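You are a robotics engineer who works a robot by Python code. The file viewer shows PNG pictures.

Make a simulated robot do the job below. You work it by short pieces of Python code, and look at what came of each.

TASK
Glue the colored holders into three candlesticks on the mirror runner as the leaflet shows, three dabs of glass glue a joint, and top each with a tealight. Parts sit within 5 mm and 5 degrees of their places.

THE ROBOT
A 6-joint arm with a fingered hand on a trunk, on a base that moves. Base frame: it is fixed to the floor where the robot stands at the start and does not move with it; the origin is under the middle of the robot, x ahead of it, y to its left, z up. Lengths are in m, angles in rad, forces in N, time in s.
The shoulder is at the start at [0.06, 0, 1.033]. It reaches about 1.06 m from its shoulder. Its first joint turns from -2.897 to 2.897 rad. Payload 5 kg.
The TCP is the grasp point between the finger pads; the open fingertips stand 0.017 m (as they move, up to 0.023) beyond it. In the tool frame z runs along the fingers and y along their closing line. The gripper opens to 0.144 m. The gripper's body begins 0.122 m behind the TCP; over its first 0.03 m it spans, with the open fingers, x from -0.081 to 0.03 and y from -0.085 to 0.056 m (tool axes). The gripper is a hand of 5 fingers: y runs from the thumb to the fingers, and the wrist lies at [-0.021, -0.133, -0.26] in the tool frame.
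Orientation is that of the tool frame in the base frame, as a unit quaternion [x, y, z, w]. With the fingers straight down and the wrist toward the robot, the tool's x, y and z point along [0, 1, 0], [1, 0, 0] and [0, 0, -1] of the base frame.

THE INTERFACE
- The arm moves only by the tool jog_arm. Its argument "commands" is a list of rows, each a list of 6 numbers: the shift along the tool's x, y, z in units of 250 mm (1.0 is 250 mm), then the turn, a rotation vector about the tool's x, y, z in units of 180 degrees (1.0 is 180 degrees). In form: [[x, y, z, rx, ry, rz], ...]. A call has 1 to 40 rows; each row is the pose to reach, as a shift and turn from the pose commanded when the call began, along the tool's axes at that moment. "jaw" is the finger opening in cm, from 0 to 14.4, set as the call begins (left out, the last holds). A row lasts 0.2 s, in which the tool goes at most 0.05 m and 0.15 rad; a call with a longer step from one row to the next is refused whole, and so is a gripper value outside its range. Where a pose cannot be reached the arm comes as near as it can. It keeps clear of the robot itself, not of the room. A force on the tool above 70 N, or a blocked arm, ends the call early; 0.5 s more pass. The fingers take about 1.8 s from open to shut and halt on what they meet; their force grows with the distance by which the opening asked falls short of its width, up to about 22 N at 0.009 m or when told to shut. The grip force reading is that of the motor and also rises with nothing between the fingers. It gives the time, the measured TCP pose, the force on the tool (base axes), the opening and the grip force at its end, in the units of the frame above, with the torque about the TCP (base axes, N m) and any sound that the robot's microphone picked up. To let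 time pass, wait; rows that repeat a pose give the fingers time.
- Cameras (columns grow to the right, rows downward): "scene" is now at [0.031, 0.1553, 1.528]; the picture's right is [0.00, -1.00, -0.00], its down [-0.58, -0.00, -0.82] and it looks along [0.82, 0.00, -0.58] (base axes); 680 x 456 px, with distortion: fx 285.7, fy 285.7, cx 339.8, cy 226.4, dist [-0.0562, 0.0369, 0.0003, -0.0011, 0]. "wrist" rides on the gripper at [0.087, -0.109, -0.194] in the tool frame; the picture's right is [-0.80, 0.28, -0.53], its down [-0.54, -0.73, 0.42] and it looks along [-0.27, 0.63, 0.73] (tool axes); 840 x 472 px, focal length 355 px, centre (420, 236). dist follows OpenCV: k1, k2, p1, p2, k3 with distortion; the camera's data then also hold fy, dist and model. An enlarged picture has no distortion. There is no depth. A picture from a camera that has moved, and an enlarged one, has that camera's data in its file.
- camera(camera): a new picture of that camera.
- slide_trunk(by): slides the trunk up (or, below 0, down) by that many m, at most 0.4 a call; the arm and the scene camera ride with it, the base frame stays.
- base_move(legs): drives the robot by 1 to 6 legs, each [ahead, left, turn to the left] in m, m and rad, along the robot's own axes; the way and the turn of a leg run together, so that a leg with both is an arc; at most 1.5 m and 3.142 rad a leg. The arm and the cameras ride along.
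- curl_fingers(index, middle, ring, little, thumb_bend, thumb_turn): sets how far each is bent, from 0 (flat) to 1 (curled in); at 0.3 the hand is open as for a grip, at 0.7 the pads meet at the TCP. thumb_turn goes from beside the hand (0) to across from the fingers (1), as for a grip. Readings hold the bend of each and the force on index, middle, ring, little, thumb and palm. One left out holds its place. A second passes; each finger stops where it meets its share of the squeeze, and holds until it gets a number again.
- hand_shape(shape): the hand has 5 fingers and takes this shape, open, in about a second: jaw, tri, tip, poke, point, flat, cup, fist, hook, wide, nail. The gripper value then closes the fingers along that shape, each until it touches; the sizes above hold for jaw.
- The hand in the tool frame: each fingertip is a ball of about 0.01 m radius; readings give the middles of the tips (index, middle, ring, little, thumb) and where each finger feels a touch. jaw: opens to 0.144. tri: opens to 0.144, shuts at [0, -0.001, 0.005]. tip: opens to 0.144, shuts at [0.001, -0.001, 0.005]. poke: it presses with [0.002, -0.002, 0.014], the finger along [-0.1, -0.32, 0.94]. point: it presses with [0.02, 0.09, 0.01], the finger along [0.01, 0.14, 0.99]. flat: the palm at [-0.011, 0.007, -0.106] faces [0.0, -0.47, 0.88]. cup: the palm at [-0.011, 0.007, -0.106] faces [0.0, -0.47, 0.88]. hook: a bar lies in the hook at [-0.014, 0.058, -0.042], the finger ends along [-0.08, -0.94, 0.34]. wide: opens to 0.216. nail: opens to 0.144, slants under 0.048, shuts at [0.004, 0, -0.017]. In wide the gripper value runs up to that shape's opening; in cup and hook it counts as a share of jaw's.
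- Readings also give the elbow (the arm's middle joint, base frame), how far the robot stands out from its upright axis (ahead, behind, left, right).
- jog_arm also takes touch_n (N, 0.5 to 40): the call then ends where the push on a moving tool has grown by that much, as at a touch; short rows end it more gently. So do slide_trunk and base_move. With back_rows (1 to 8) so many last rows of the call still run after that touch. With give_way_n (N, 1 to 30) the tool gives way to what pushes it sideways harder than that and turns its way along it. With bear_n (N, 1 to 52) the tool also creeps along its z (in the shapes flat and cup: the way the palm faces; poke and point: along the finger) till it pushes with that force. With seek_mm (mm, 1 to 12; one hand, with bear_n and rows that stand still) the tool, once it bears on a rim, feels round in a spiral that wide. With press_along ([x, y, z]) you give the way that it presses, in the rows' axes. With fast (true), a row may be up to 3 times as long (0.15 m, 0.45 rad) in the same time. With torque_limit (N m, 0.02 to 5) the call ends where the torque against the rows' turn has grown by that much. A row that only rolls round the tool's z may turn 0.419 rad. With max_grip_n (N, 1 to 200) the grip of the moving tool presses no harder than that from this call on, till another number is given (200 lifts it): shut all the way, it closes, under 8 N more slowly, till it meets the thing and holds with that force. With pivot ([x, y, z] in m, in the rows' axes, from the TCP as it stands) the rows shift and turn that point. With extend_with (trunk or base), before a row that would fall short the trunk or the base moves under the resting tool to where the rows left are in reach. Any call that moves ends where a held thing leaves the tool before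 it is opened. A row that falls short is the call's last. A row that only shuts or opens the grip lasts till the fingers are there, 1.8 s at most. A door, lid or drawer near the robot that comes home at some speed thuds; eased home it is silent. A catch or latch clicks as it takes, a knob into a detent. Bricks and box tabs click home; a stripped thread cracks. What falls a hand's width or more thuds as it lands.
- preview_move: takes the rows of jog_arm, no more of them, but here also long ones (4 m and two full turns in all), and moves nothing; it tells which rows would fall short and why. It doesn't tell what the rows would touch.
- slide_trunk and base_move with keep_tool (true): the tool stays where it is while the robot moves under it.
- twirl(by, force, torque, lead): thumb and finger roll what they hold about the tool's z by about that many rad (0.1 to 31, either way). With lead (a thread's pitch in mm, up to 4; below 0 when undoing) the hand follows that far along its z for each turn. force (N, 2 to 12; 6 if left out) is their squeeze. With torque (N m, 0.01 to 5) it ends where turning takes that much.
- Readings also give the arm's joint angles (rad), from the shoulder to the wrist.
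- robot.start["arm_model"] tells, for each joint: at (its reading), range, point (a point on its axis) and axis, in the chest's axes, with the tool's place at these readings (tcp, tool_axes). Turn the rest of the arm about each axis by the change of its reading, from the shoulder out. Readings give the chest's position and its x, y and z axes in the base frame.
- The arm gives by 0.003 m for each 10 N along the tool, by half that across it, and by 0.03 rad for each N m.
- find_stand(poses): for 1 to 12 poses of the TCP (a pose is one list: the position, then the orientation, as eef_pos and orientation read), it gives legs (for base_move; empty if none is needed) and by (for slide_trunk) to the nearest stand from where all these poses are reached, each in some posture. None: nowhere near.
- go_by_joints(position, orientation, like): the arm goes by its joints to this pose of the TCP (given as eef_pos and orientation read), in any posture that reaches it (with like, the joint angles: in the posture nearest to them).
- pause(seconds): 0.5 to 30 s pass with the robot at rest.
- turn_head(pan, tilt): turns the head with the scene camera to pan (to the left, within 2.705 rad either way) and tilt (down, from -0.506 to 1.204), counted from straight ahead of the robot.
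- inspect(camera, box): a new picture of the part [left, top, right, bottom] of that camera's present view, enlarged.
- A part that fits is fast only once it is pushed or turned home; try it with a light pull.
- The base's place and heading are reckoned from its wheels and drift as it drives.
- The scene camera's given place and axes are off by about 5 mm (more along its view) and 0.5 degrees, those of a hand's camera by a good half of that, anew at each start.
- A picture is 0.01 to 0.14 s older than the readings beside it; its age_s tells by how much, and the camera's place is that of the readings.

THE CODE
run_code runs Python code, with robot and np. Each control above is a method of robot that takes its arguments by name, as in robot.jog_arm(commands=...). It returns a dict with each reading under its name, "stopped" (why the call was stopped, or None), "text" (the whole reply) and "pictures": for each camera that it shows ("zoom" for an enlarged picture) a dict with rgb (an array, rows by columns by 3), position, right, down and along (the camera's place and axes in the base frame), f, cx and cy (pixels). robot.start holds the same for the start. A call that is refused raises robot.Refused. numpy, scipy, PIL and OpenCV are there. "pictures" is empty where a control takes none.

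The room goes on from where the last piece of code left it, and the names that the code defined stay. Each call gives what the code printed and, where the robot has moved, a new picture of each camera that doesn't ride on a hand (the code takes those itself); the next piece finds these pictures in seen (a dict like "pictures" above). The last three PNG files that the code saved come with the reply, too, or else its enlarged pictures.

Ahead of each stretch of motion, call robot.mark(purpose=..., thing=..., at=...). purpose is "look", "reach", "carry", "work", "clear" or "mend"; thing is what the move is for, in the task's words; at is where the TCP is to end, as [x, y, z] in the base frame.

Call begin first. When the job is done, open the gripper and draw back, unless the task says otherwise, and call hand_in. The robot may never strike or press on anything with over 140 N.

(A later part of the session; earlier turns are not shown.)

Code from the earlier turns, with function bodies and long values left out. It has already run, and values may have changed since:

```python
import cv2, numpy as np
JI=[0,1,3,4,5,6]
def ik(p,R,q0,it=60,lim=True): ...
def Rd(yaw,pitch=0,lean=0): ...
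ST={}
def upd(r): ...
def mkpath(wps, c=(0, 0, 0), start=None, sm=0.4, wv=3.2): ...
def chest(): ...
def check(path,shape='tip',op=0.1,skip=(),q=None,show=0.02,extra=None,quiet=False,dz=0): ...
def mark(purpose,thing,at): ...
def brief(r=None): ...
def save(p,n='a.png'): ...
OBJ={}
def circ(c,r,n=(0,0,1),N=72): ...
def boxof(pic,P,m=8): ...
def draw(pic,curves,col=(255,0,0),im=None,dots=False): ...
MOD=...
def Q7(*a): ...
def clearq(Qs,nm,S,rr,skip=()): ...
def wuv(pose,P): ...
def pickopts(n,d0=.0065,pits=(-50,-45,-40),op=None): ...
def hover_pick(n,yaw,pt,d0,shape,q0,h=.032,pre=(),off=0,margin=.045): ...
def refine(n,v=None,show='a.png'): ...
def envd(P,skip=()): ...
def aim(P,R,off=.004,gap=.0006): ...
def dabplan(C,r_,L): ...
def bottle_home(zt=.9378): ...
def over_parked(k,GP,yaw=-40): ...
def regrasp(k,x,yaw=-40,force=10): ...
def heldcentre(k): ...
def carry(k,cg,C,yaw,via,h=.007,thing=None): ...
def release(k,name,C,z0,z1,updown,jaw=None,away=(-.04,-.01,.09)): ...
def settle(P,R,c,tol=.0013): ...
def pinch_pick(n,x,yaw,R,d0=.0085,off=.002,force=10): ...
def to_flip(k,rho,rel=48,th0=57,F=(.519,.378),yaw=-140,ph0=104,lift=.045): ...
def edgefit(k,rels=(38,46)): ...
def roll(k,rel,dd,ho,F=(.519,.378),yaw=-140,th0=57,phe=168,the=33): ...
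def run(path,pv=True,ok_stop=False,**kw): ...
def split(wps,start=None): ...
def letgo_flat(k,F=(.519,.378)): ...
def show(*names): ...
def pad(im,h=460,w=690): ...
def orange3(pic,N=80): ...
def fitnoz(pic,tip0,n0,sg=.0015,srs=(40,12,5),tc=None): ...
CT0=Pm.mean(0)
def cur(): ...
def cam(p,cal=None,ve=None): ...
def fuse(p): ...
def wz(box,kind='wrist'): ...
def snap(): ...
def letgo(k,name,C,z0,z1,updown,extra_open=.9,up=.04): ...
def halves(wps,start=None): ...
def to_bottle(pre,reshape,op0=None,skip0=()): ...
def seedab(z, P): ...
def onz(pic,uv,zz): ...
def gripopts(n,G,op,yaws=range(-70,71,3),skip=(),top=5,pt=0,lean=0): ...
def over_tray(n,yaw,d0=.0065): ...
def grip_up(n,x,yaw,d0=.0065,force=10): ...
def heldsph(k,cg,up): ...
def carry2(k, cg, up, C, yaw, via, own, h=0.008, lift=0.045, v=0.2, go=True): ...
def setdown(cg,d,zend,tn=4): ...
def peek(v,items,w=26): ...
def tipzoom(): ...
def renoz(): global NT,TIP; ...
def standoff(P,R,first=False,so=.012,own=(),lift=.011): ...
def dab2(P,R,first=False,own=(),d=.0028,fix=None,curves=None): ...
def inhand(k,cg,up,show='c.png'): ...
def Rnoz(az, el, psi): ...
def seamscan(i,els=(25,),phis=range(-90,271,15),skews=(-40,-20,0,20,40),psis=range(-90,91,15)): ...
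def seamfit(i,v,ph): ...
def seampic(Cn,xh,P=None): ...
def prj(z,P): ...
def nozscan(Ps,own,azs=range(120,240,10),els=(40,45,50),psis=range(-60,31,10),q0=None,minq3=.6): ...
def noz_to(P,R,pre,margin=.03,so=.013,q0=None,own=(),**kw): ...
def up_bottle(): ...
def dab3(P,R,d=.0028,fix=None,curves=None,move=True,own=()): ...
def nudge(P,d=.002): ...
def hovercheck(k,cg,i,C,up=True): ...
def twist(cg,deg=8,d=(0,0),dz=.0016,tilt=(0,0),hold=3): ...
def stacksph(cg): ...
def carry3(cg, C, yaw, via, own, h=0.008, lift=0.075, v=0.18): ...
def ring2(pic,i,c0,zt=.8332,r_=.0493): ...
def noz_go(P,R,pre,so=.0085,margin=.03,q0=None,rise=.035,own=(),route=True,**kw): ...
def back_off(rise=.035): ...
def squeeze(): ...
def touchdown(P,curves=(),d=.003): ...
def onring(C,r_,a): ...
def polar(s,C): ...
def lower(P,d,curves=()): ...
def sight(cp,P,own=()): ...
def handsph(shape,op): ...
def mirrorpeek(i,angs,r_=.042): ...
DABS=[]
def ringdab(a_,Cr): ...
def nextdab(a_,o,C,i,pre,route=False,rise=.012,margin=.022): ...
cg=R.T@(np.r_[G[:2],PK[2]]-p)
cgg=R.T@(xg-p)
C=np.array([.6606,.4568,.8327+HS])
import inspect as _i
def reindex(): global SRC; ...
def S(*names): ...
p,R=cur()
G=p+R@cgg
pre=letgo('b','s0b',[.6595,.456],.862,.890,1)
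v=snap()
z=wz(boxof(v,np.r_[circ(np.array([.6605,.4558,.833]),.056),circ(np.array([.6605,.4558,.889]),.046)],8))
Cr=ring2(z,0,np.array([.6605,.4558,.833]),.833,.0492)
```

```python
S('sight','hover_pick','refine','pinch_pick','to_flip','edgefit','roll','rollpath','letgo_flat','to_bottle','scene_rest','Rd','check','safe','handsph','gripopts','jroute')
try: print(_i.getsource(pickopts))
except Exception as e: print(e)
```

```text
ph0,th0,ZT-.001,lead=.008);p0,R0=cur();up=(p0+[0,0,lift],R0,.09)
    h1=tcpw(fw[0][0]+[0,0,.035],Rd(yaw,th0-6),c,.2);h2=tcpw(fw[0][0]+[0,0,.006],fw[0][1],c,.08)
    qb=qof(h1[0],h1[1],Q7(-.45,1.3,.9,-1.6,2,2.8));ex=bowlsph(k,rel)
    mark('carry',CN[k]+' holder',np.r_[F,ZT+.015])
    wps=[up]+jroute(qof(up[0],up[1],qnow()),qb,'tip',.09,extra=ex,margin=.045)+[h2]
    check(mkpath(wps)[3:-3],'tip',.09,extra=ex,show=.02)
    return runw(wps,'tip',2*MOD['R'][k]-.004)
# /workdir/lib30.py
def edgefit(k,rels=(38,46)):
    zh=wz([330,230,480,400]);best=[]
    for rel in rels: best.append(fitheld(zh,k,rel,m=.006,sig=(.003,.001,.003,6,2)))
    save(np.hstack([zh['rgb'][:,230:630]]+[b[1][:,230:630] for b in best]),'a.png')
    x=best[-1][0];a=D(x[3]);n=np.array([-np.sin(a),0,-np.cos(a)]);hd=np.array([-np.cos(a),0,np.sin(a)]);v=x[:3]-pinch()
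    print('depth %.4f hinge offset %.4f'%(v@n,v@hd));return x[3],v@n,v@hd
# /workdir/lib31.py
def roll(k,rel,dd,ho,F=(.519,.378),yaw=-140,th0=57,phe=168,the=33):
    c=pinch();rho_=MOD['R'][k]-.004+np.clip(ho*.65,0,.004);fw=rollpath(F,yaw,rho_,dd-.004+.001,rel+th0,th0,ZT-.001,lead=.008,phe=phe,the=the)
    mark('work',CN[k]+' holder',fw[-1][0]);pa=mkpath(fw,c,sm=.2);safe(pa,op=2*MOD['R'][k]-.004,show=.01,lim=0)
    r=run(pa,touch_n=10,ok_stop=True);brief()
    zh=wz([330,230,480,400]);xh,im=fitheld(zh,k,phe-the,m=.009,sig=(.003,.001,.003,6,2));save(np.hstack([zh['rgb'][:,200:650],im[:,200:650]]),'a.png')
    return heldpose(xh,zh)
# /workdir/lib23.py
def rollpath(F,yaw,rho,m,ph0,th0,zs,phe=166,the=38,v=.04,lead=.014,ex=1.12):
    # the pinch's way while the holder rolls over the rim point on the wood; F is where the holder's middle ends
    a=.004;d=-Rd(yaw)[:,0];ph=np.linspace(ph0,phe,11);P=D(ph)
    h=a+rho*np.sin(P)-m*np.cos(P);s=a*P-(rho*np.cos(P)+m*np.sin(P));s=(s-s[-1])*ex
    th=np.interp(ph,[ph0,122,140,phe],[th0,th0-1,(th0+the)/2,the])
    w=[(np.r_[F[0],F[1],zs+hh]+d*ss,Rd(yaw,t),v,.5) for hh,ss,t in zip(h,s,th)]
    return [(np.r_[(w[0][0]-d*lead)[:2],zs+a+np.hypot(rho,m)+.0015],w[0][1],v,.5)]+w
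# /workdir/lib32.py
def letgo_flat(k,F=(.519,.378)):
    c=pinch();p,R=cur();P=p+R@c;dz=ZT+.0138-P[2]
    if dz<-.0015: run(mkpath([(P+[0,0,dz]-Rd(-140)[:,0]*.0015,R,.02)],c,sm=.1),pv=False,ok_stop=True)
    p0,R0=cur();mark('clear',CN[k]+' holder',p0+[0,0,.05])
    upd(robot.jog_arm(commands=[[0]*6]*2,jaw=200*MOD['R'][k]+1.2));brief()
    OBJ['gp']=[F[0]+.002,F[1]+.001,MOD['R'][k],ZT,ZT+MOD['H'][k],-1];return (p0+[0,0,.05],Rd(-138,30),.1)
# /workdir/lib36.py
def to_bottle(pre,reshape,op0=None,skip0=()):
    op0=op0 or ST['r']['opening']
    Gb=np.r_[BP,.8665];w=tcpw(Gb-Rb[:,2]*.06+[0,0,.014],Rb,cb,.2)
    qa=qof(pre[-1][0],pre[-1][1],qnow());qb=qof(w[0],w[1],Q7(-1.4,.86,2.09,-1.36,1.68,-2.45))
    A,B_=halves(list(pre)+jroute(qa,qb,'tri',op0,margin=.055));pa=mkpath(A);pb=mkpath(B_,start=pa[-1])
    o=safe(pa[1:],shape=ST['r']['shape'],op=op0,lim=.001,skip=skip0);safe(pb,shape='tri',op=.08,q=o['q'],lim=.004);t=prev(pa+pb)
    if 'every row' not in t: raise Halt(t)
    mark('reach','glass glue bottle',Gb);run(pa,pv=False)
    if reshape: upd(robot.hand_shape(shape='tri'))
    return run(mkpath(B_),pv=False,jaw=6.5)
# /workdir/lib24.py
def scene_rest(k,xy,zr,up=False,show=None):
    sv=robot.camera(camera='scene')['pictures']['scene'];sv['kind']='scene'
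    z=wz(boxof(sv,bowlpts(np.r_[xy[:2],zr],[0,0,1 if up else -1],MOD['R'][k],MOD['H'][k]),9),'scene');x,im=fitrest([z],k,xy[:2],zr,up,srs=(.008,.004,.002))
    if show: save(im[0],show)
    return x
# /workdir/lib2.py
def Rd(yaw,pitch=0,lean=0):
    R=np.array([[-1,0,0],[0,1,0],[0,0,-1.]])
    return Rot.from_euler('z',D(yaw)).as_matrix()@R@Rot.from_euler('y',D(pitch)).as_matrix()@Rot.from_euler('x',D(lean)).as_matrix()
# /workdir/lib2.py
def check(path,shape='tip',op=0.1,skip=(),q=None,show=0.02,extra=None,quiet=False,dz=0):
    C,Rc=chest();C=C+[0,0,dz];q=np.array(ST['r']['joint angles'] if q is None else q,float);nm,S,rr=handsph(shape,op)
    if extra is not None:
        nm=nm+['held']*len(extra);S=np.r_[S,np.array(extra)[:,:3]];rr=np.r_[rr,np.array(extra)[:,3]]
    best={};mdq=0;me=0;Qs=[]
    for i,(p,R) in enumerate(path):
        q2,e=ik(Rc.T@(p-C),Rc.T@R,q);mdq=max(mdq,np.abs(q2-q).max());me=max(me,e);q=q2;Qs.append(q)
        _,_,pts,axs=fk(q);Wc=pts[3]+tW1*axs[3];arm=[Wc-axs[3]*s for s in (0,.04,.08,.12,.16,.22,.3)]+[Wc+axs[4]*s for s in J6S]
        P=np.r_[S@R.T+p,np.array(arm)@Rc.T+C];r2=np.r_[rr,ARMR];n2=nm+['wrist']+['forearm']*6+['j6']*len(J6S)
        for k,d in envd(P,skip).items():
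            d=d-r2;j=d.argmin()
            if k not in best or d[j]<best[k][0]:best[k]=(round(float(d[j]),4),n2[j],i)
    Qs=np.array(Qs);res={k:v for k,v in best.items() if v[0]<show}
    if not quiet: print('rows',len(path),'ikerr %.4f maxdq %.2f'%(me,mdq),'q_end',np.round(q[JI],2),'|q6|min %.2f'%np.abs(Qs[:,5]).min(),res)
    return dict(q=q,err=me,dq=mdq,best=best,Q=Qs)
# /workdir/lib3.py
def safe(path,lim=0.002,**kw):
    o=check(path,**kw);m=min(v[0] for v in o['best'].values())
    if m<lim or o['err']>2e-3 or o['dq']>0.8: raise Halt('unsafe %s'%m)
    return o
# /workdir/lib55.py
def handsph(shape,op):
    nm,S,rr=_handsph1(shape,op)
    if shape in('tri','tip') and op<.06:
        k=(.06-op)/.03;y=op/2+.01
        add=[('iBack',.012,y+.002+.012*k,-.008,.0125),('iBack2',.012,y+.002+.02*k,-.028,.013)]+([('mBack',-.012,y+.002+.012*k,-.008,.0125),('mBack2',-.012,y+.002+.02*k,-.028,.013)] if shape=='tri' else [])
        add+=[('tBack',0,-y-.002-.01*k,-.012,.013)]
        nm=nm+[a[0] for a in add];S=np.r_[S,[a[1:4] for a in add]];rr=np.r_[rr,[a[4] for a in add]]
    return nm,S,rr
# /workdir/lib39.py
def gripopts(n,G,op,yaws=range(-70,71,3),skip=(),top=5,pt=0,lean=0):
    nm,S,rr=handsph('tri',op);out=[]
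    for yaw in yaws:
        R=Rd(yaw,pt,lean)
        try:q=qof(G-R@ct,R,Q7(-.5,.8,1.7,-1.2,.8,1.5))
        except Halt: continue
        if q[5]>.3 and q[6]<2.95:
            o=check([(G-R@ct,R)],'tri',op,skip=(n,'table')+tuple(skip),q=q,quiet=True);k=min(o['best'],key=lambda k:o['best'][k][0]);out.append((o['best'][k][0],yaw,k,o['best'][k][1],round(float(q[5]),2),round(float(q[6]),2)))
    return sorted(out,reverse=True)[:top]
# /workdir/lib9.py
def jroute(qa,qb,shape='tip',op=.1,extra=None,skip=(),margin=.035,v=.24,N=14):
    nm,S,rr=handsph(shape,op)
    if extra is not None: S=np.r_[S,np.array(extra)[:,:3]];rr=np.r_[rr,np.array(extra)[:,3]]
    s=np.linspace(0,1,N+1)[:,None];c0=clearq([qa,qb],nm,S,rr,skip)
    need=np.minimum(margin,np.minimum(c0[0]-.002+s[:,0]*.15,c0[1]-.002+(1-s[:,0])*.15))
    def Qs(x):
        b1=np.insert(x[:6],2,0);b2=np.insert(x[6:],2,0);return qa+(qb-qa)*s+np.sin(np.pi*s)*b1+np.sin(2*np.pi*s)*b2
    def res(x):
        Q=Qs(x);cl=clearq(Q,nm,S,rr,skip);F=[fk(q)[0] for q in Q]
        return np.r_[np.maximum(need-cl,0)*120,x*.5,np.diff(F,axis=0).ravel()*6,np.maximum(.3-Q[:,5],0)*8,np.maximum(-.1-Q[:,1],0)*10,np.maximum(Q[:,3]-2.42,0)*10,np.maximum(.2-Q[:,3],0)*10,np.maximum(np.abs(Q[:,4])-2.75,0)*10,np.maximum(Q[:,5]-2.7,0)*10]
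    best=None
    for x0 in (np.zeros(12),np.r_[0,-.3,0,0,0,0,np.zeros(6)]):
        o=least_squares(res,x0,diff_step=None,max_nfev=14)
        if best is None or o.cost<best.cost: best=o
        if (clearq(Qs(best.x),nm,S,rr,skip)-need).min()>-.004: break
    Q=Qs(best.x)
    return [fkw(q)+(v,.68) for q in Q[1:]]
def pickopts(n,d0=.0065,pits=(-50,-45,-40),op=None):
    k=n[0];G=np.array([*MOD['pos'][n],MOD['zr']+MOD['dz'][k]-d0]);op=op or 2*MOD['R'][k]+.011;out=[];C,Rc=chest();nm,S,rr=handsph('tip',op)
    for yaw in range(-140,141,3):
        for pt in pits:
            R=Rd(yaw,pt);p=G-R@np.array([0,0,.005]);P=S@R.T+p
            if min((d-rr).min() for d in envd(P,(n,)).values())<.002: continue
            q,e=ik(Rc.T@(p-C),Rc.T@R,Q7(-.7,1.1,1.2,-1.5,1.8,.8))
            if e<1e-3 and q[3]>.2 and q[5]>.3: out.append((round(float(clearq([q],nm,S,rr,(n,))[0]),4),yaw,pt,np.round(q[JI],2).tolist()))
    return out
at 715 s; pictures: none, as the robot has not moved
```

```python
S('sight','hover_pick','refine','pinch_pick','to_flip','fitrest','fitheld','heldpose','envd','over_parked','regrasp','over_tray','grip_up','inhand')
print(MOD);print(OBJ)
```

```text
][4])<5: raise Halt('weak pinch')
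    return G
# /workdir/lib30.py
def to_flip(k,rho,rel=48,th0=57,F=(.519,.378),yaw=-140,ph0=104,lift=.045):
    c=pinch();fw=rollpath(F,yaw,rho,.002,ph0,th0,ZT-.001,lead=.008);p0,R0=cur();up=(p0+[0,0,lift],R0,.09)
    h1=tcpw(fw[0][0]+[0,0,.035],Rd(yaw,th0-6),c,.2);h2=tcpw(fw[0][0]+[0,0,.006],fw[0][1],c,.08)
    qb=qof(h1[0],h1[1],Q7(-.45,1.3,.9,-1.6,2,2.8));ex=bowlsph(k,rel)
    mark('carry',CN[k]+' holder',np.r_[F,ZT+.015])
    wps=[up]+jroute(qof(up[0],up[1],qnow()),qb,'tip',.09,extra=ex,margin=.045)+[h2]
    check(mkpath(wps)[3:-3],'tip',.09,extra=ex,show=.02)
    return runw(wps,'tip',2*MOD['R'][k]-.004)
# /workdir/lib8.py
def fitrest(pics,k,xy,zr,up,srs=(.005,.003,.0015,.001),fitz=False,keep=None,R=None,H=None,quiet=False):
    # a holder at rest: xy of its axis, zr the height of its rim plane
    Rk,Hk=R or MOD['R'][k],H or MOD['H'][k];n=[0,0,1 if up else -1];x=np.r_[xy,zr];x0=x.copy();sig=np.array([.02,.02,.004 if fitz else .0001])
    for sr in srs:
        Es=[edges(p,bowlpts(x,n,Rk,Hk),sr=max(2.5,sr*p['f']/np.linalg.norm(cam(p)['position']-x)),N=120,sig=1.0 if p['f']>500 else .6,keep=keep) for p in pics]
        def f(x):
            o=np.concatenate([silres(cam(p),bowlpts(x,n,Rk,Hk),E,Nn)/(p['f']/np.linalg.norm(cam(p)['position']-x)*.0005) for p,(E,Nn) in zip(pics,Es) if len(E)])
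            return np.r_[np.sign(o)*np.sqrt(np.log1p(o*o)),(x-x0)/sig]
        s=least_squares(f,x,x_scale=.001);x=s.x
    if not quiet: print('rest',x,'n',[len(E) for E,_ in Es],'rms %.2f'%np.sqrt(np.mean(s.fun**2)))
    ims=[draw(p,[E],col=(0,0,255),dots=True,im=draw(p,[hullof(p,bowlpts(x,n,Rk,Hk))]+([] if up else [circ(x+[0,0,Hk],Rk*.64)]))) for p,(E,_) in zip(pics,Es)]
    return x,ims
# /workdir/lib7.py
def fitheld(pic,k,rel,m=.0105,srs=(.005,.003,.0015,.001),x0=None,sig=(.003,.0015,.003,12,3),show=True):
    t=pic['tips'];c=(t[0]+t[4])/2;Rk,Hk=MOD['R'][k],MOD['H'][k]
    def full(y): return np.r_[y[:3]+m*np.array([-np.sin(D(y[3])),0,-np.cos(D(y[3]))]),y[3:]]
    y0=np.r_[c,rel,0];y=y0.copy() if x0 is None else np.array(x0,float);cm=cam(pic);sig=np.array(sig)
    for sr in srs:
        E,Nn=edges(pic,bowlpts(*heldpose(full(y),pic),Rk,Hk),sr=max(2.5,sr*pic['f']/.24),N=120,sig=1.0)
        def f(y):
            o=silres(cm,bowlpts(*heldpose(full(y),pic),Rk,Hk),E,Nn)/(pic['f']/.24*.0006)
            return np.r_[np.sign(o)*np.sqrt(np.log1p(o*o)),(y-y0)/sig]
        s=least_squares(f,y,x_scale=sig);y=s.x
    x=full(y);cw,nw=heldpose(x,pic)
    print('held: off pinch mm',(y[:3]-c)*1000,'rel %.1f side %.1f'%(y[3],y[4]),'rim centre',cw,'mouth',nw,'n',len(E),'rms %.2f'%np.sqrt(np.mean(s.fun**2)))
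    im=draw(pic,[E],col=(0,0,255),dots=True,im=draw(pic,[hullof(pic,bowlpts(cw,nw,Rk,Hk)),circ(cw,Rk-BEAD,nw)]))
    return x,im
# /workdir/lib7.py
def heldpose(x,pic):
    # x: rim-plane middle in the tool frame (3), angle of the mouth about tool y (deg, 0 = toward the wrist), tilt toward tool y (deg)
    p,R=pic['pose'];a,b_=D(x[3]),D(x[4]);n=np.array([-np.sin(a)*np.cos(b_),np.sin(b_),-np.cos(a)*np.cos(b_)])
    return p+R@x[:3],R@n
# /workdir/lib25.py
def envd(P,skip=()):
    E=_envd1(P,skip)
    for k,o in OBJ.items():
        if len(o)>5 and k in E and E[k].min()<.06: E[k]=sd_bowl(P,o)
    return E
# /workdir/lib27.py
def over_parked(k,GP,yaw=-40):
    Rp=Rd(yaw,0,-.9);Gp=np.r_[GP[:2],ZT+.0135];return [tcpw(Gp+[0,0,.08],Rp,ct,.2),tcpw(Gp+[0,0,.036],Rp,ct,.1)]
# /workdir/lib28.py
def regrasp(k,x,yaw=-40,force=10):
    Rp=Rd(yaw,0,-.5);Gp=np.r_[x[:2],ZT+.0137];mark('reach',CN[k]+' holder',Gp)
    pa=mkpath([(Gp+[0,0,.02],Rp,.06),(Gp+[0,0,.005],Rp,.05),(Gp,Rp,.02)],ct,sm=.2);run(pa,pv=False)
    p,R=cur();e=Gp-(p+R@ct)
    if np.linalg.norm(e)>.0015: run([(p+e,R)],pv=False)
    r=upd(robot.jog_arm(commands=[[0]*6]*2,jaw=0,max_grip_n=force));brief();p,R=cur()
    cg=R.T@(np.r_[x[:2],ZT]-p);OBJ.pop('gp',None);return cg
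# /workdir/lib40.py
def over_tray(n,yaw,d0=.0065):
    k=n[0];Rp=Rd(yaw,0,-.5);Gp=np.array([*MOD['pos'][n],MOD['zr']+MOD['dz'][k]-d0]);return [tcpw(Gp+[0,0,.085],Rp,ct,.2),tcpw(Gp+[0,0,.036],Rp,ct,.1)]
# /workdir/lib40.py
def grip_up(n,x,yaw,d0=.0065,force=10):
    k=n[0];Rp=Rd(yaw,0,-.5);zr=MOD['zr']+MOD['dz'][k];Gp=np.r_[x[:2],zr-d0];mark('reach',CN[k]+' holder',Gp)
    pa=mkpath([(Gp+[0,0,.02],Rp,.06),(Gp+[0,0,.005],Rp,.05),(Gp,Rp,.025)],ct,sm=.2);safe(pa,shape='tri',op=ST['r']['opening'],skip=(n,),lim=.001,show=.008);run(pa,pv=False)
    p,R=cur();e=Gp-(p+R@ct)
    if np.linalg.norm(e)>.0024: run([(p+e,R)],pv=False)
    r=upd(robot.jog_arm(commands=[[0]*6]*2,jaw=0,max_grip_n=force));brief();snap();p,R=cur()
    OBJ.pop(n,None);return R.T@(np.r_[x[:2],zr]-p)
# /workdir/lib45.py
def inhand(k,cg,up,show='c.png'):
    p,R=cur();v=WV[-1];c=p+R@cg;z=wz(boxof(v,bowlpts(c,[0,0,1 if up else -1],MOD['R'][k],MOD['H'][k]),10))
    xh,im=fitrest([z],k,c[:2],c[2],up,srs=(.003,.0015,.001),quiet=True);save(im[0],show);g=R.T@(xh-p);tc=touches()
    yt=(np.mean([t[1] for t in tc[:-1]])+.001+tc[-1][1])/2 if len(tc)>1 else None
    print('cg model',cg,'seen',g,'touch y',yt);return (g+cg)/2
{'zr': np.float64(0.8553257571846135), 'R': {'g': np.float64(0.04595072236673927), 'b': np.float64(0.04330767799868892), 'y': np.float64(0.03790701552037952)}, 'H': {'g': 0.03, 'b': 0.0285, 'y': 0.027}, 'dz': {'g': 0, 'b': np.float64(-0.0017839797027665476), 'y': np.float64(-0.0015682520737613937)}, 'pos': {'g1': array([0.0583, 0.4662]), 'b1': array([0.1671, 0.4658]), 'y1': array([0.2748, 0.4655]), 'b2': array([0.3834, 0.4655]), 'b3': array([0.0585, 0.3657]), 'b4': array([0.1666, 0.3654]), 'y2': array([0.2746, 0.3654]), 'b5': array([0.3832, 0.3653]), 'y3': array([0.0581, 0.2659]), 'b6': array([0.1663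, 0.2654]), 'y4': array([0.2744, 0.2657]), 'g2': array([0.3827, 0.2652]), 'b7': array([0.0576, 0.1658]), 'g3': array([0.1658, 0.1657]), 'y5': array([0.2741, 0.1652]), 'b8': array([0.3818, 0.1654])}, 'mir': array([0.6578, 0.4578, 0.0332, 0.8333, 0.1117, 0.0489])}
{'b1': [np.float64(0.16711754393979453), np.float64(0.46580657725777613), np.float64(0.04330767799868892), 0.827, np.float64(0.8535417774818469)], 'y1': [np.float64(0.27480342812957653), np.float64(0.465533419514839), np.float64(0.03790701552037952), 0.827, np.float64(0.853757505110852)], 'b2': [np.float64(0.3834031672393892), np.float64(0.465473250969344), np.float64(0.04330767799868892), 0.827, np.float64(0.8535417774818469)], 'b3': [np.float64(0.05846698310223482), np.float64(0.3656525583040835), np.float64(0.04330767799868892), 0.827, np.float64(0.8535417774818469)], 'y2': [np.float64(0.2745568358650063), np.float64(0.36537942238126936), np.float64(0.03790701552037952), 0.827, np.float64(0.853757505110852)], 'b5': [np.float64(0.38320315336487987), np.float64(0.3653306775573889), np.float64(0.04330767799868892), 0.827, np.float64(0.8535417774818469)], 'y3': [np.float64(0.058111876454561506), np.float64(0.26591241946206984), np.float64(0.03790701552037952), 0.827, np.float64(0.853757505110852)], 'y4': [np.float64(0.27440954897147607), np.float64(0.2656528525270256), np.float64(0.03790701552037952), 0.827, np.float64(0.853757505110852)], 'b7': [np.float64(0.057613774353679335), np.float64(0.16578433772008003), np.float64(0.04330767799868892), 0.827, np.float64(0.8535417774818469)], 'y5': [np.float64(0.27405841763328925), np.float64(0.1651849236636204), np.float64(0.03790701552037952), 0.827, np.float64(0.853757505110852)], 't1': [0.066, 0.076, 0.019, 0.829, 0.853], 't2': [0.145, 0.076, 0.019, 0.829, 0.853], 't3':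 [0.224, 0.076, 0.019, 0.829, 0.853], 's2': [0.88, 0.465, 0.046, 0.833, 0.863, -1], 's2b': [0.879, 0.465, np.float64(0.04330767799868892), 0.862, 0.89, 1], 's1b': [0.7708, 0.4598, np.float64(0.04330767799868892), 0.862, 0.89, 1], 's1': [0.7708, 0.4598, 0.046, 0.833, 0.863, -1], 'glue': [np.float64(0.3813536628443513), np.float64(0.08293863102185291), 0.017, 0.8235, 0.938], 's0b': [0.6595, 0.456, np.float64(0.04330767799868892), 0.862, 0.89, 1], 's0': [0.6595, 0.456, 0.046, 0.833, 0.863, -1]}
at 715 s; pictures: none, as the robot has not moved
```

```python
S('nozscan','noz_go','noz_to','dab3','squeeze','renoz','touchdown','nudge','back_off','bottle_home','leave_bottle','grip_bottle','seedab','Rnoz','standoff','onz','tipzoom')
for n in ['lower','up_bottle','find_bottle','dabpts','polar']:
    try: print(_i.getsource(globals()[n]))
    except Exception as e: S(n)
```

```text
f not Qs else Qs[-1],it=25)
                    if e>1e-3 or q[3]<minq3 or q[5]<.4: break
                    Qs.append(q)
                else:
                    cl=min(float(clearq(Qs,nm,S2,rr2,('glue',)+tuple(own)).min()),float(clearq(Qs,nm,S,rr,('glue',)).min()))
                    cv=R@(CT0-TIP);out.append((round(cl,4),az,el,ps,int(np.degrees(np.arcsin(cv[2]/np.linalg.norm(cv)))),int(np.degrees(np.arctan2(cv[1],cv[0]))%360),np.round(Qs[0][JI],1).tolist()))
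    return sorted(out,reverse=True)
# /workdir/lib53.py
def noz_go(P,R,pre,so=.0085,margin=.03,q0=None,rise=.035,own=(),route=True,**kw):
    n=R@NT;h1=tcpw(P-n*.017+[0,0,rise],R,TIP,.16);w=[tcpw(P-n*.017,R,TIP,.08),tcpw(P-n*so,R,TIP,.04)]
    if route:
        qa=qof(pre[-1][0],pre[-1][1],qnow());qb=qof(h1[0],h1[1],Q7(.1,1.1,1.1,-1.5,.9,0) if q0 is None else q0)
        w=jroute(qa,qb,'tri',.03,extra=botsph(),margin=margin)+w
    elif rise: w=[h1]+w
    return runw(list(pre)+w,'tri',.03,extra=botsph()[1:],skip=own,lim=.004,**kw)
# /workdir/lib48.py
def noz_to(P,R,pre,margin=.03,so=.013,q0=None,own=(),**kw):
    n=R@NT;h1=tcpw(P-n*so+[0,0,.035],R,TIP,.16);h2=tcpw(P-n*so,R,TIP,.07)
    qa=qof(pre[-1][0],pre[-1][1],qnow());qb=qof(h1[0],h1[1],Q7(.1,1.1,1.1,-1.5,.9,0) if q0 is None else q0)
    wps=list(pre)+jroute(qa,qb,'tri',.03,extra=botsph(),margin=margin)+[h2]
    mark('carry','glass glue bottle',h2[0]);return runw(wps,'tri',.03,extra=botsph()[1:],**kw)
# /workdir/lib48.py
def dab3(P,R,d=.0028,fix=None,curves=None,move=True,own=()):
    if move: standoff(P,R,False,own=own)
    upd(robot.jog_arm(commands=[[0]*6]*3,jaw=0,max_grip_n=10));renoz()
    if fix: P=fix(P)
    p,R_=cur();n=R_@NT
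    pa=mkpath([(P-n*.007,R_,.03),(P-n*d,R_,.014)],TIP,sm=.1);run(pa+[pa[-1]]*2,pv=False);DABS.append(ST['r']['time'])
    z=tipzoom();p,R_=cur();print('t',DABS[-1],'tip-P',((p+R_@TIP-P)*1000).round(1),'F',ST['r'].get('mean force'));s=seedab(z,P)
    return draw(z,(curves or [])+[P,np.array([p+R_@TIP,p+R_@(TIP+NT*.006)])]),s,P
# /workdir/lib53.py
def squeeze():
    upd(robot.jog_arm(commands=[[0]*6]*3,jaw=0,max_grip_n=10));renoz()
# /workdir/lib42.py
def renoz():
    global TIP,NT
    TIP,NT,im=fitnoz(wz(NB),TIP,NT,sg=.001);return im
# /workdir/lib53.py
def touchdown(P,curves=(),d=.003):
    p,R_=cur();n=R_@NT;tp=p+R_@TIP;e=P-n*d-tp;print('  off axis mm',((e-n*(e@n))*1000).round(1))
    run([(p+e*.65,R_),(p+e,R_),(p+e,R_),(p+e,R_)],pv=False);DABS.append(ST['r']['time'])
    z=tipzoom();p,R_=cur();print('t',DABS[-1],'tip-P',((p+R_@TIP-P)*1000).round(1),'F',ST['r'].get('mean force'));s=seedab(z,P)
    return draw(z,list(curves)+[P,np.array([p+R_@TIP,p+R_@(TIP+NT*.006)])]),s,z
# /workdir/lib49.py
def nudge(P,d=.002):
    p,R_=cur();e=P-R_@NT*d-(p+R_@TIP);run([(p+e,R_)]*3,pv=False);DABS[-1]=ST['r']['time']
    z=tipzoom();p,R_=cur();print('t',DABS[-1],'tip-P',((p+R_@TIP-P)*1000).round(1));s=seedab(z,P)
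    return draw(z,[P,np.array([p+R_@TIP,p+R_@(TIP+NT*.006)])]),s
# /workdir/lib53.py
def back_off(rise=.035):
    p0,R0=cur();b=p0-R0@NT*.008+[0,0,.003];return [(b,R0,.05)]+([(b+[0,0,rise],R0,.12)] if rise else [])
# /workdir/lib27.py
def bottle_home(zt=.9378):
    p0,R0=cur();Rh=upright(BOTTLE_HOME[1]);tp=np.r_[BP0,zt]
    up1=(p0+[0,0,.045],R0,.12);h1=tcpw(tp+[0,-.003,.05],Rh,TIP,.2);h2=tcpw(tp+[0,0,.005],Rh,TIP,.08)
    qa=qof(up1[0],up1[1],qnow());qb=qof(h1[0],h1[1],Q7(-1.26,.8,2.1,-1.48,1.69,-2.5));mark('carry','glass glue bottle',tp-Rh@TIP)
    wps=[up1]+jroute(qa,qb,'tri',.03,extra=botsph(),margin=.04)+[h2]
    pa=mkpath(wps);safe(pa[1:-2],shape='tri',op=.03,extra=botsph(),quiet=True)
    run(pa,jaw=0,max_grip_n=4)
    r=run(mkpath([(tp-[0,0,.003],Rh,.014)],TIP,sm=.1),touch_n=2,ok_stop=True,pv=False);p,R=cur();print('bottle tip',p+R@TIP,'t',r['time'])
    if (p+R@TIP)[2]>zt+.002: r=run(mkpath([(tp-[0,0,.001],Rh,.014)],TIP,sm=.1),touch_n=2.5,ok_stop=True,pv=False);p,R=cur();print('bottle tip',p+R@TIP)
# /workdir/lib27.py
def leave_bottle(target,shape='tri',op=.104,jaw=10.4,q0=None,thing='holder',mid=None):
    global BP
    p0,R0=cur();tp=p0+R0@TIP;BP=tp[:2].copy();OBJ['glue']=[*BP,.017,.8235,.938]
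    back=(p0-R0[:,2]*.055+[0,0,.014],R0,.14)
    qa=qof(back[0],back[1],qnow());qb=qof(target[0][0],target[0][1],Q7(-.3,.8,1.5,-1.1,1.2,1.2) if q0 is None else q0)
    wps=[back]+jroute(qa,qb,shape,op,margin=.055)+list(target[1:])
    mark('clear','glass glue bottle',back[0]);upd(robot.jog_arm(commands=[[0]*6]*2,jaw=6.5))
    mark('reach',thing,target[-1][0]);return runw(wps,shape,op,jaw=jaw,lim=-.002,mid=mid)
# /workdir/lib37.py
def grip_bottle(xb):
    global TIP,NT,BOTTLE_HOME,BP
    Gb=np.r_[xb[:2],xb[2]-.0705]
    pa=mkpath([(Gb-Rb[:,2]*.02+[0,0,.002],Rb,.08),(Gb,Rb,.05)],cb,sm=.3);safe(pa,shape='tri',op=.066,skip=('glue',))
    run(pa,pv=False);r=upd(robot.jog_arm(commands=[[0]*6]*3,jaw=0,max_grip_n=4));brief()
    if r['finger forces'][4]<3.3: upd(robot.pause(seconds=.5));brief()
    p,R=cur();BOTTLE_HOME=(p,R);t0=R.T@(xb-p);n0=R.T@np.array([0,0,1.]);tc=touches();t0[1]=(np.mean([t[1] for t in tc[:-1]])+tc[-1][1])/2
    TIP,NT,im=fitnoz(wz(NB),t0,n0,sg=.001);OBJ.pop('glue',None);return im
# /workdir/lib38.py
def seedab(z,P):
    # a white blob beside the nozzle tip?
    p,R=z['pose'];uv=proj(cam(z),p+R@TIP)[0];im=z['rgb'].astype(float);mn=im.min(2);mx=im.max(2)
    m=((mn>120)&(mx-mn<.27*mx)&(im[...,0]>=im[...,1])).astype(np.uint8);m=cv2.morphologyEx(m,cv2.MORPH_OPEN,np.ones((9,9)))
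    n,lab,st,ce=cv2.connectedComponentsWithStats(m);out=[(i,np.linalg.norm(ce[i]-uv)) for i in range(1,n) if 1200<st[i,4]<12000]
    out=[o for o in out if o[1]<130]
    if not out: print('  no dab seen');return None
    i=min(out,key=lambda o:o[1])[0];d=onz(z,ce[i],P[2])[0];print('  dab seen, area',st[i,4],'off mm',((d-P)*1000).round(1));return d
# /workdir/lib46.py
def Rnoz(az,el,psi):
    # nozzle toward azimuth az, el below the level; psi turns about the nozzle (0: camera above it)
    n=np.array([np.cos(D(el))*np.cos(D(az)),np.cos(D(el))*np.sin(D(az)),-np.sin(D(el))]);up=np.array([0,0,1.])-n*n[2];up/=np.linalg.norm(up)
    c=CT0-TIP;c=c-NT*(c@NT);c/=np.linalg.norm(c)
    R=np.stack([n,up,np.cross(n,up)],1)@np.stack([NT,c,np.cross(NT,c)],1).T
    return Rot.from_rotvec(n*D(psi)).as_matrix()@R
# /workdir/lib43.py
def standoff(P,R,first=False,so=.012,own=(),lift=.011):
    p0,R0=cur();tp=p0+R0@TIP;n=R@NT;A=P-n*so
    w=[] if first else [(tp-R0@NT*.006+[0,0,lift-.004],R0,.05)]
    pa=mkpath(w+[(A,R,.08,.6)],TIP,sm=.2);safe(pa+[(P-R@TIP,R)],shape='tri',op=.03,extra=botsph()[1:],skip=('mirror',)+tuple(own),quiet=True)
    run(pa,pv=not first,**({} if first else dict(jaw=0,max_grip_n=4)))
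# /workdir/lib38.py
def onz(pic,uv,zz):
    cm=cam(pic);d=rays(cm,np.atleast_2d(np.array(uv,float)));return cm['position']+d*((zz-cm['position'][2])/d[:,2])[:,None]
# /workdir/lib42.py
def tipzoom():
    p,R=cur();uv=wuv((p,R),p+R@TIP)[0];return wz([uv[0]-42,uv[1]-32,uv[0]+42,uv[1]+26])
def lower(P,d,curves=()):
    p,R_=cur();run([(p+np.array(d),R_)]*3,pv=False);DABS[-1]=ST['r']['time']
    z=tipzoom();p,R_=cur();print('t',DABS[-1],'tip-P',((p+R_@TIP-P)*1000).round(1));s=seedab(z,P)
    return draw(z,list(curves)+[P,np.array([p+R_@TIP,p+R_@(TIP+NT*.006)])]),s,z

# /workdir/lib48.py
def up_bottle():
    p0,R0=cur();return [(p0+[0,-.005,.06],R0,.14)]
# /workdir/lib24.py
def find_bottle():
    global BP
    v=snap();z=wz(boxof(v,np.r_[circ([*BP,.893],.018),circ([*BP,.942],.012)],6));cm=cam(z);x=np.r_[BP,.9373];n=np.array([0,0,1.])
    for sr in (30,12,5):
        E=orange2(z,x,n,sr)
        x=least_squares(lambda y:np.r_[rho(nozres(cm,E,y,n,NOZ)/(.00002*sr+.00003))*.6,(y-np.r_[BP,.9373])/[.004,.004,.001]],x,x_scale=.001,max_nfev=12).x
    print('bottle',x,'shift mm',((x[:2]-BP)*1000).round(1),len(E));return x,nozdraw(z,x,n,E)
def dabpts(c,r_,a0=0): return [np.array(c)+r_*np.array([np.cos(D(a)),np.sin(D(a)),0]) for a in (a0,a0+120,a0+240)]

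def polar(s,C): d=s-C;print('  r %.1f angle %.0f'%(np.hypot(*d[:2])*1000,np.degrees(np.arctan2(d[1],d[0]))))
at 715 s; pictures: none, as the robot has not moved
```

```python
S('sight','hover_pick','refine','pinch_pick','nozscan','qof','wz','snap','brief','mark','sd_bowl','profile','bowlsph','heldsph','botsph','clearq','split','halves')
```

```text
# /workdir/lib54.py
# /workdir/lib20.py
# /workdir/lib21.py
# /workdir/lib30.py
# /workdir/lib47.py
# /workdir/lib9.py
# /workdir/lib34.py
# /workdir/lib34.py
# /workdir/lib2.py
# /workdir/lib2.py
# /workdir/lib25.py
# /workdir/lib18.py
# /workdir/lib23.py
# /workdir/lib40.py
# /workdir/lib25.py
# /workdir/lib9.py
# /workdir/lib32.py
# /workdir/lib36.py
at 715 s; pictures: none, as the robot has not moved
```

```python
for n in ('b2','b5','b1','b3'):
    o=pickopts(n);print(n,sorted(o,reverse=True)[:6])
print(CT0)
def handocc(p,R,P,shape,op):
    nm,S_,rr=handsph(shape,op);cp=p+R@CT0;W=S_@R.T+p;d=P-cp;L=np.linalg.norm(d);d/=L
    t=np.clip((W-cp)@d,0,L);dist=np.linalg.norm(W-(cp+t[:,None]*d),axis=1)-rr
    m=np.array([not n_.startswith('cam') for n_ in nm])&(np.linalg.norm(W-cp,axis=1)>rr+.02)
    j=np.argmin(np.where(m,dist,9));return round(float(dist[j]),4),nm[j]
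print(handsph('tri',.098)[0])
P260=onring(np.array([.6595,.456,.834]),.044,260)
p,R=cur();print(handocc(p,R,P260,'tri',.098),sight(p+R@CT0,P260,('s0',)),wuv((p,R),P260))
```

```text
b2 [(0.0044, 52, -40, [-0.37, 0.87, 1.63, -2.75, 0.35, 1.75]), (0.0043, 52, -45, [-0.4, 0.88, 1.66, -2.73, 0.47, 1.64]), (0.0043, 52, -50, [-0.42, 0.9, 1.68, -2.73, 0.6, 1.55]), (0.0033, 55, -50, [-0.4, 0.89, 1.69, -2.86, 0.59, 1.63]), (0.0022, 49, -40, [-0.39, 0.87, 1.62, -2.58, 0.36, 1.62]), (0.0022, 49, -45, [-0.41, 0.89, 1.64, -2.59, 0.49, 1.54])]
b5 [(0.0121, 43, -45, [-0.54, 0.76, 1.91, -2.48, 0.71, 1.51]), (0.0121, 43, -50, [-0.57, 0.8, 1.91, -2.49, 0.83, 1.44]), (0.0121, 40, -45, [-0.56, 0.78, 1.89, -2.38, 0.73, 1.46]), (0.0121, 40, -50, [-0.59, 0.81, 1.88, -2.39, 0.84, 1.39]), (0.012, 43, -40, [-0.5, 0.74, 1.91, -2.48, 0.59, 1.6]), (0.012, 40, -40, [-0.52, 0.75, 1.89, -2.37, 0.61, 1.53])]
b1 [(0.012, 64, -45, [-0.64, 1.07, 1.26, -2.22, 0.31, 1.21]), (0.012, 64, -50, [-0.66, 1.09, 1.29, -2.34, 0.43, 1.24]), (0.0112, 61, -45, [-0.65, 1.08, 1.24, -2.06, 0.36, 1.07]), (0.0111, 61, -50, [-0.68, 1.1, 1.26, -2.21, 0.47, 1.12]), (0.0097, 67, -50, [-0.64, 1.07, 1.31, -2.5, 0.4, 1.37]), (0.0087, 58, -40, [-0.64, 1.09, 1.19, -1.72, 0.31, 0.83])]
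b3 [(0.0089, 46, -40, [-0.9, 1.19, 0.98, -1.44, 0.76, 0.6]), (0.0073, 43, -40, [-0.91, 1.23, 0.92, -1.41, 0.82, 0.56]), (0.0071, 49, -50, [-0.95, 1.23, 0.99, -1.68, 0.86, 0.65]), (0.0071, 46, -45, [-0.93, 1.23, 0.95, -1.54, 0.84, 0.6]), (0.007, 49, -45, [-0.92, 1.2, 1.02, -1.58, 0.77, 0.65]), (0.0069, 49, -40, [-0.9, 1.16, 1.04, -1.48, 0.69, 0.64])]
[ 0.0865 -0.1092 -0.1942]
['itip', 'iDIP', 'iPIP', 'ipp', 'iMCP', 'ttip', 'tIP', 'tMCP', 'thenar', 'side1', 'side2', 'side3', 'back1', 'body1', 'body2', 'flange', 'fl2', 'cam', 'mtip', 'mPIP', 'rPIP', 'rDIP', 'lPIP', 'lDIP']
(-0.0039, 'ttip') 0.006035319738458634 [[370.5236 398.0003]]
at 715 s; pictures: none, as the robot has not moved
```

```python
for n in ('b2','b5','b1','b3','b7'):
    o=pickopts(n,pits=(-47,));print(n)
    for x in o: print('   ',x)
```

```text
b2
    (0.0022, 49, -47, [-0.43, 0.9, 1.65, -2.59, 0.54, 1.51])
    (0.0043, 52, -47, [-0.41, 0.89, 1.67, -2.73, 0.52, 1.6])
    (0.0042, 55, -47, [-0.39, 0.88, 1.68, -2.86, 0.51, 1.69])
b5
    (0.0037, 31, -47, [-0.61, 0.83, 1.79, -2.12, 0.84, 1.27])
    (0.0064, 34, -47, [-0.6, 0.82, 1.82, -2.2, 0.82, 1.32])
    (0.0093, 37, -47, [-0.58, 0.8, 1.86, -2.29, 0.79, 1.37])
    (0.0122, 40, -47, [-0.57, 0.79, 1.89, -2.38, 0.77, 1.43])
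    (0.0121, 43, -47, [-0.55, 0.78, 1.91, -2.48, 0.76, 1.48])
    (0.01, 46, -47, [-0.53, 0.77, 1.94, -2.58, 0.74, 1.54])
    (0.0081, 49, -47, [-0.51, 0.76, 1.96, -2.69, 0.73, 1.6])
    (0.0063, 52, -47, [-0.49, 0.75, 1.98, -2.8, 0.72, 1.65])
b1
    (0.004, 52, -47, [-0.71, 1.15, 1.13, -1.81, 0.55, 0.82])
    (0.0063, 55, -47, [-0.69, 1.13, 1.17, -1.9, 0.5, 0.9])
    (0.0086, 58, -47, [-0.68, 1.11, 1.21, -2.0, 0.45, 0.99])
    (0.0111, 61, -47, [-0.66, 1.09, 1.25, -2.13, 0.4, 1.1])
    (0.012, 64, -47, [-0.65, 1.08, 1.27, -2.27, 0.36, 1.23])
    (0.0097, 67, -47, [-0.63, 1.06, 1.3, -2.45, 0.33, 1.37])
    (0.0077, 70, -47, [-0.61, 1.05, 1.32, -2.65, 0.3, 1.55])
b3
    (0.0022, 40, -47, [-0.95, 1.33, 0.76, -1.5, 1.01, 0.48])
    (0.004, 43, -47, [-0.95, 1.29, 0.86, -1.54, 0.94, 0.54])
    (0.0062, 46, -47, [-0.94, 1.25, 0.94, -1.58, 0.87, 0.6])
    (0.007, 49, -47, [-0.93, 1.21, 1.01, -1.62, 0.81, 0.65])
    (0.0051, 52, -47, [-0.92, 1.18, 1.07, -1.67, 0.74, 0.71])
    (0.0034, 55, -47, [-0.91, 1.15, 1.12, -1.73, 0.69, 0.77])
b7
    (0.0023, 28, -47, [-1.22, 1.16, 1.1, -1.54, 1.38, 0.7])
    (0.0029, 31, -47, [-1.22, 1.13, 1.17, -1.55, 1.32, 0.74])
    (0.0039, 34, -47, [-1.22, 1.1, 1.23, -1.58, 1.26, 0.78])
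    (0.0053, 37, -47, [-1.22, 1.07, 1.29, -1.61, 1.21, 0.82])
    (0.007, 40, -47, [-1.21, 1.04, 1.35, -1.64, 1.15, 0.86])
    (0.0091, 43, -47, [-1.21, 1.02, 1.4, -1.68, 1.1, 0.9])
    (0.0082, 46, -47, [-1.21, 0.99, 1.45, -1.72, 1.05, 0.94])
    (0.0062, 49, -47, [-1.2, 0.97, 1.5, -1.77, 1.01, 0.98])
    (0.0044, 52, -47, [-1.2, 0.95, 1.55, -1.82, 0.96, 1.02])
    (0.0026, 55, -47, [-1.19, 0.92, 1.59, -1.88, 0.92, 1.07])
at 715 s; pictures: none, as the robot has not moved
```

```python
lib='''
def pickopts2(n,d0=.0075,pits=(-47,),op=None,yaws=range(-160,161,3)):
    k=n[0];G=np.array([*MOD['pos'][n],MOD['zr']+MOD['dz'][k]-d0]);op=op or 2*MOD['R'][k]+.011;out=[];C,Rc=chest();nm,S_,rr=handsph('tip',op)
    qf=Q7(-.45,1.3,.9,-1.6,2,2.8)
    for yaw in yaws:
        for pt in pits:
            R=Rd(yaw,pt);p=G-R@np.array([0,0,.005]);P=S_@R.T+p
            if min((d-rr).min() for d in envd(P,(n,)).values())<.0015: continue
            seen_=[]
            for q0 in (Q7(-.7,1.1,1.2,-1.5,1.8,.8),Q7(-.7,1.1,1.2,-.5,1.2,.8),Q7(-.7,1.1,1.2,0,.8,.5),Q7(-.7,1.1,1.2,1,.8,-.5),Q7(-.7,1.1,1.2,-1,.5,2)):
                q,e=ik(Rc.T@(p-C),Rc.T@R,q0,it=80)
                if e<1e-3 and not any(np.abs(q-s).max()<.1 for s in seen_):
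                    seen_.append(q);out.append((round(float(clearq([q],nm,S_,rr,(n,))[0]),4),yaw,pt,np.round(q[JI],2).tolist(),round(float(np.abs(q-qf).max()),2)))
    return out
def handocc(p,R,P,shape,op):
    nm,S_,rr=handsph(shape,op);cp=p+R@CT0;W=S_@R.T+p;d=P-cp;L=np.linalg.norm(d);d/=L
    t=np.clip((W-cp)@d,0,L);dist=np.linalg.norm(W-(cp+t[:,None]*d),axis=1)-rr
    m=np.array([not n_.startswith('cam') for n_ in nm])&(np.linalg.norm(W-cp,axis=1)>rr+.02)
    j=np.argmin(np.where(m,dist,9));return round(float(dist[j]),4),nm[j]
'''
open('/workdir/lib56.py','w').write(lib);exec(lib)
for n in ('b2','b5'):
    o=pickopts2(n);print(n)
    for x in o: print('   ',x)
print(robot.start['arm_model'] if 0 else [ (j['range']) for j in robot.start['arm_model']['joints']] if 'joints' in robot.start['arm_model'] else robot.start['arm_model'])
```

```text
b2
    (0.0025, 50, -47, [-0.42, 0.9, 1.65, -2.64, 0.53, 1.54], 1.47)
    (0.0047, 53, -47, [-0.4, 0.89, 1.67, -2.77, 0.52, 1.63], 1.48)
    (0.0018, 119, -47, [-0.02, 1.06, 1.3, -1.51, -1.15, 0.19], 3.15)
    (0.0032, 122, -47, [-0.01, 1.09, 1.25, -1.55, -1.21, 0.23], 3.21)
    (0.0048, 125, -47, [-0.0, 1.12, 1.19, -1.57, -1.27, 0.27], 3.27)
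    (0.0047, 128, -47, [0.0, 1.15, 1.13, -1.6, -1.34, 0.3], 3.34)
    (0.0025, 131, -47, [0.0, 1.19, 1.06, -1.61, -1.4, 0.34], 3.4)
b5
    (0.0019, 29, -47, [-0.62, 0.85, 1.76, -2.07, 0.86, 1.24], 1.56)
    (0.0046, 32, -47, [-0.61, 0.83, 1.8, -2.15, 0.83, 1.29], 1.51)
    (0.0074, 35, -47, [-0.59, 0.81, 1.83, -2.23, 0.81, 1.34], 1.46)
    (0.0102, 38, -47, [-0.58, 0.8, 1.87, -2.32, 0.79, 1.39], 1.41)
    (0.0112, 41, -47, [-0.56, 0.79, 1.9, -2.42, 0.77, 1.45], 1.35)
    (0.0111, 44, -47, [-0.55, 0.78, 1.92, -2.52, 0.75, 1.5], 1.3)
    (0.009, 47, -47, [-0.53, 0.76, 1.95, -2.62, 0.74, 1.56], 1.26)
    (0.0071, 50, -47, [-0.51, 0.76, 1.97, -2.73, 0.73, 1.62], 1.27)
    (0.0052, 53, -47, [-0.49, 0.75, 1.99, -2.84, 0.72, 1.67], 1.28)
    (0.0032, 56, -47, [-0.46, 0.74, 2.01, 0.57, -0.72, -1.05], 3.85)
    (0.0061, 140, -47, [0.01, 1.02, 1.4, -1.63, -1.44, 0.13], 3.44)
    (0.0097, 143, -47, [0.01, 1.04, 1.35, 0.62, 1.5, 2.43], 2.22)
    (0.0069, 146, -47, [0.01, 1.07, 1.29, 0.56, 1.56, 2.42], 2.16)
    (0.0041, 149, -47, [0.01, 1.1, 1.23, 0.49, 1.62, 2.4], 2.09)
    (0.0015, 152, -47, [0.01, 1.13, 1.17, 0.43, 1.68, 2.38], 2.03)
{'at': [1.07739, -0.08046, 0.0, 2.05233, 0.39916, 1.12364, -1.73713], 'range': [[-2.86234, 2.86234], [-1.46608, 2.05949], [0.0, 0.0], [0.03491, 2.56563], [-2.86234, 2.86234], [-2.86234, 2.86234], [-3.00197, 3.00197]], 'point': [[0.0598, 0.0003, -0.1714], [0.0598, 0.0004, 0.0003], [0.0557, 0.008, 0.106], [0.0647, -0.0088, 0.356], [0.1292, -0.1287, 0.3408], [0.2509, -0.3549, 0.232], [0.2931, -0.3549, 0.1761]], 'axis': [[0.0002, -0.0004, -1.0], [0.8807, 0.4737, 0.0], [0.0, 0.0, 0.0], [0.8807, 0.4737, 0.0], [0.4362, -0.8109, -0.39], [0.983, -0.1433, 0.1148], [0.602, -0.0004, -0.7985]], 'slides': [False, False, False, False, False, False, False], 'tcp': [0.3843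, -0.3337, -0.0282], 'tool_axes': [[0.0, 1.0, -0.0005], [1.0, 0.0, 0.0002], [0.0002, -0.0005, -1.0]]}
at 715 s; pictures: none, as the robot has not moved
```

```python
p0,R0=cur()
pre=[(p0+[0,-.012,.022],R0,.1)]
pa,G,Rg,c,op=hover_pick('b5',41,-47,.006,'tip',Q7(-.56,.79,1.9,-2.42,.77,1.45),pre=pre,margin=.05)
o=check(pa,'tip',.098)
for i,(p,R) in enumerate(pa):
    uv=wuv((p,R),P260)[0];print(i,p.round(3),handocc(p,R,P260,'tri',.098),round(sight(p+R@CT0,P260,('s0',)),4),uv.round(0),np.linalg.norm(p+R@CT0-P260).round(3))
```

```text
rows 18 ikerr 0.0000 maxdq 0.10 q_end [-0.56  0.71  1.92 -2.35  0.73  1.38] |q6|min 0.68 {'b5': (0.0193, 'ttip', 17)}
0 [0.66  0.455 0.93 ] (-0.0015, 'ttip') 0.0061 [367. 395.] 0.319
1 [0.656 0.449 0.942] (0.0039, 'ttip') 0.0072 [360. 388.] 0.33
2 [0.642 0.443 0.953] (0.0072, 'ttip') 0.0107 [359. 380.] 0.343
3 [0.621 0.439 0.96 ] (0.0071, 'ttip') 0.0152 [364. 376.] 0.355
4 [0.598 0.433 0.963] (0.0064, 'ttip') 0.0189 [369. 374.] 0.367
5 [0.575 0.426 0.964] (0.0049, 'ttip') 0.0227 [375. 375.] 0.378
6 [0.553 0.419 0.961] (0.0025, 'ttip') 0.0259 [380. 379.] 0.388
7 [0.531 0.412 0.956] (-0.001, 'ttip') 0.028 [384. 386.] 0.398
8 [0.509 0.405 0.95 ] (-0.0055, 'ttip') 0.0301 [386. 397.] 0.408
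9 [0.487 0.398 0.944] (-0.0038, 'ttip') 0.0321 [386. 413.] 0.419
10 [0.465 0.391 0.939] (0.0052, 'tIP') 0.0339 [381. 433.] 0.43
11 [0.442 0.385 0.935] (0.0159, 'tIP') 0.0355 [372. 459.] 0.441
12 [0.419 0.378 0.932] (0.0282, 'tIP') 0.037 [359. 489.] 0.452
13 [0.396 0.37  0.929] (0.0397, 'tMCP') 0.0382 [341. 522.] 0.462
14 [0.382 0.365 0.919] (0.0433, 'thenar') 0.0392 [334. 547.] 0.465
15 [0.38  0.364 0.902] (0.0422, 'thenar') 0.04 [347. 559.] 0.46
16 [0.38  0.364 0.887] (0.0406, 'thenar') 0.0405 [361. 565.] 0.456
17 [0.38  0.364 0.883] (0.0401, 'thenar') 0.0407 [365. 566.] 0.455
at 715 s; pictures: none, as the robot has not moved
```

```python
mark('reach','blue holder',G)
run(pa[:4],pv=True);v=snap();print('since',ST['r']['time']-DABS[0])
z=wz(boxof(v,np.r_[circ(np.array([.6605,.4558,.833]),.056),circ(np.array([.6605,.4558,.889]),.046)],8))
Cr=ring2(z,0,np.array([.6600,.4558,.833]),.833,.0492)
save(draw(z,[circ(Cr,.0492)],col=(255,255,0)),'a.png')
save(peek(v,[('%d'%a_,onring(Cr,.042,a_)) for a_ in (200,260,80)],w=16),'b.png')
```

```text
since 49.700000000000045
ring 0 [0.6592 0.4559 0.8331] n 45
at 717 s; pictures: scene, a.png, b.png
```

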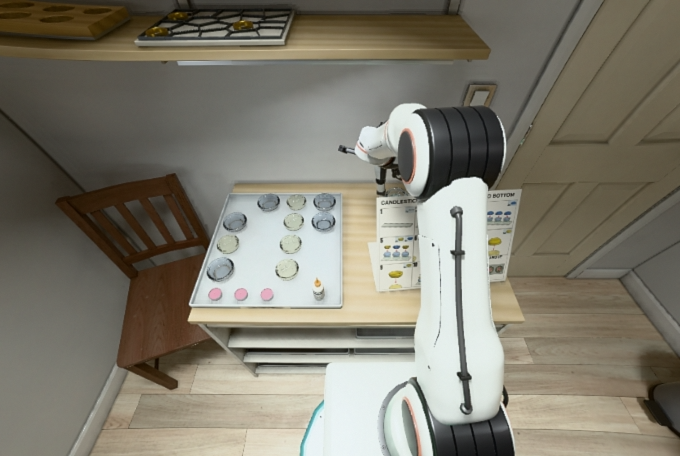

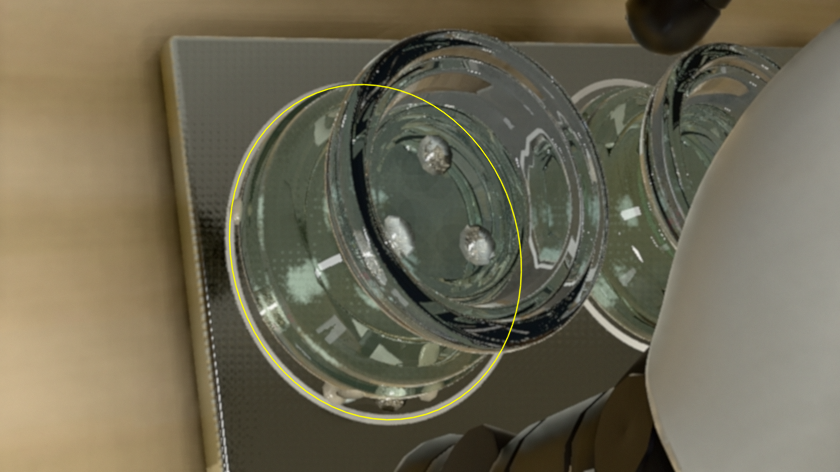

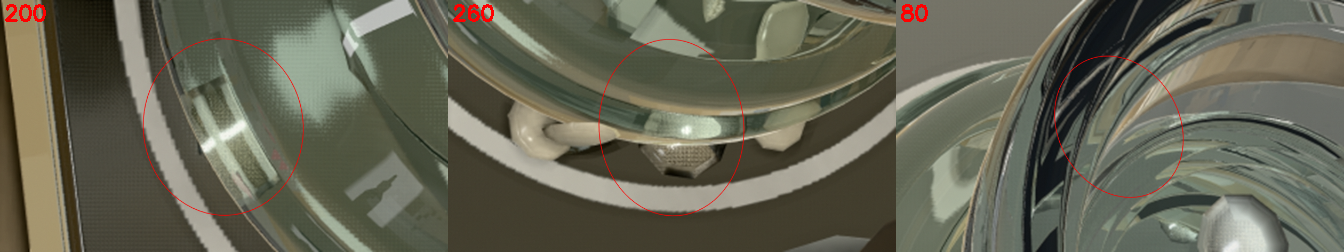

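```python
upd(robot.hand_shape(shape='tip'))
run(pa[4:],jaw=round(200*MOD['R']['b']+1.1,2));brief()
x=refine('b5')
```

```text
t 720.7 tcp [0.3795 0.366  0.883 ] pinch [0.3825 0.3682 0.8797] F [-0.6245 -0.2451 -0.5   ] M [ 0.029  -0.0126 -0.01  ] open 0.0959 ff [0.0, 0.0, 0.0, 0.0, 0.0, 0.0] tips [0.0002 0.0592 0.0062] [-0.0003 -0.0597  0.0037] q [-0.564  0.712  1.916 -2.354  0.733  1.386]
rest [0.386  0.3673 0.8543] n [114] rms 0.57
shift mm [2.8 2.  0.7]
at 721 s; pictures: scene, a.png
```

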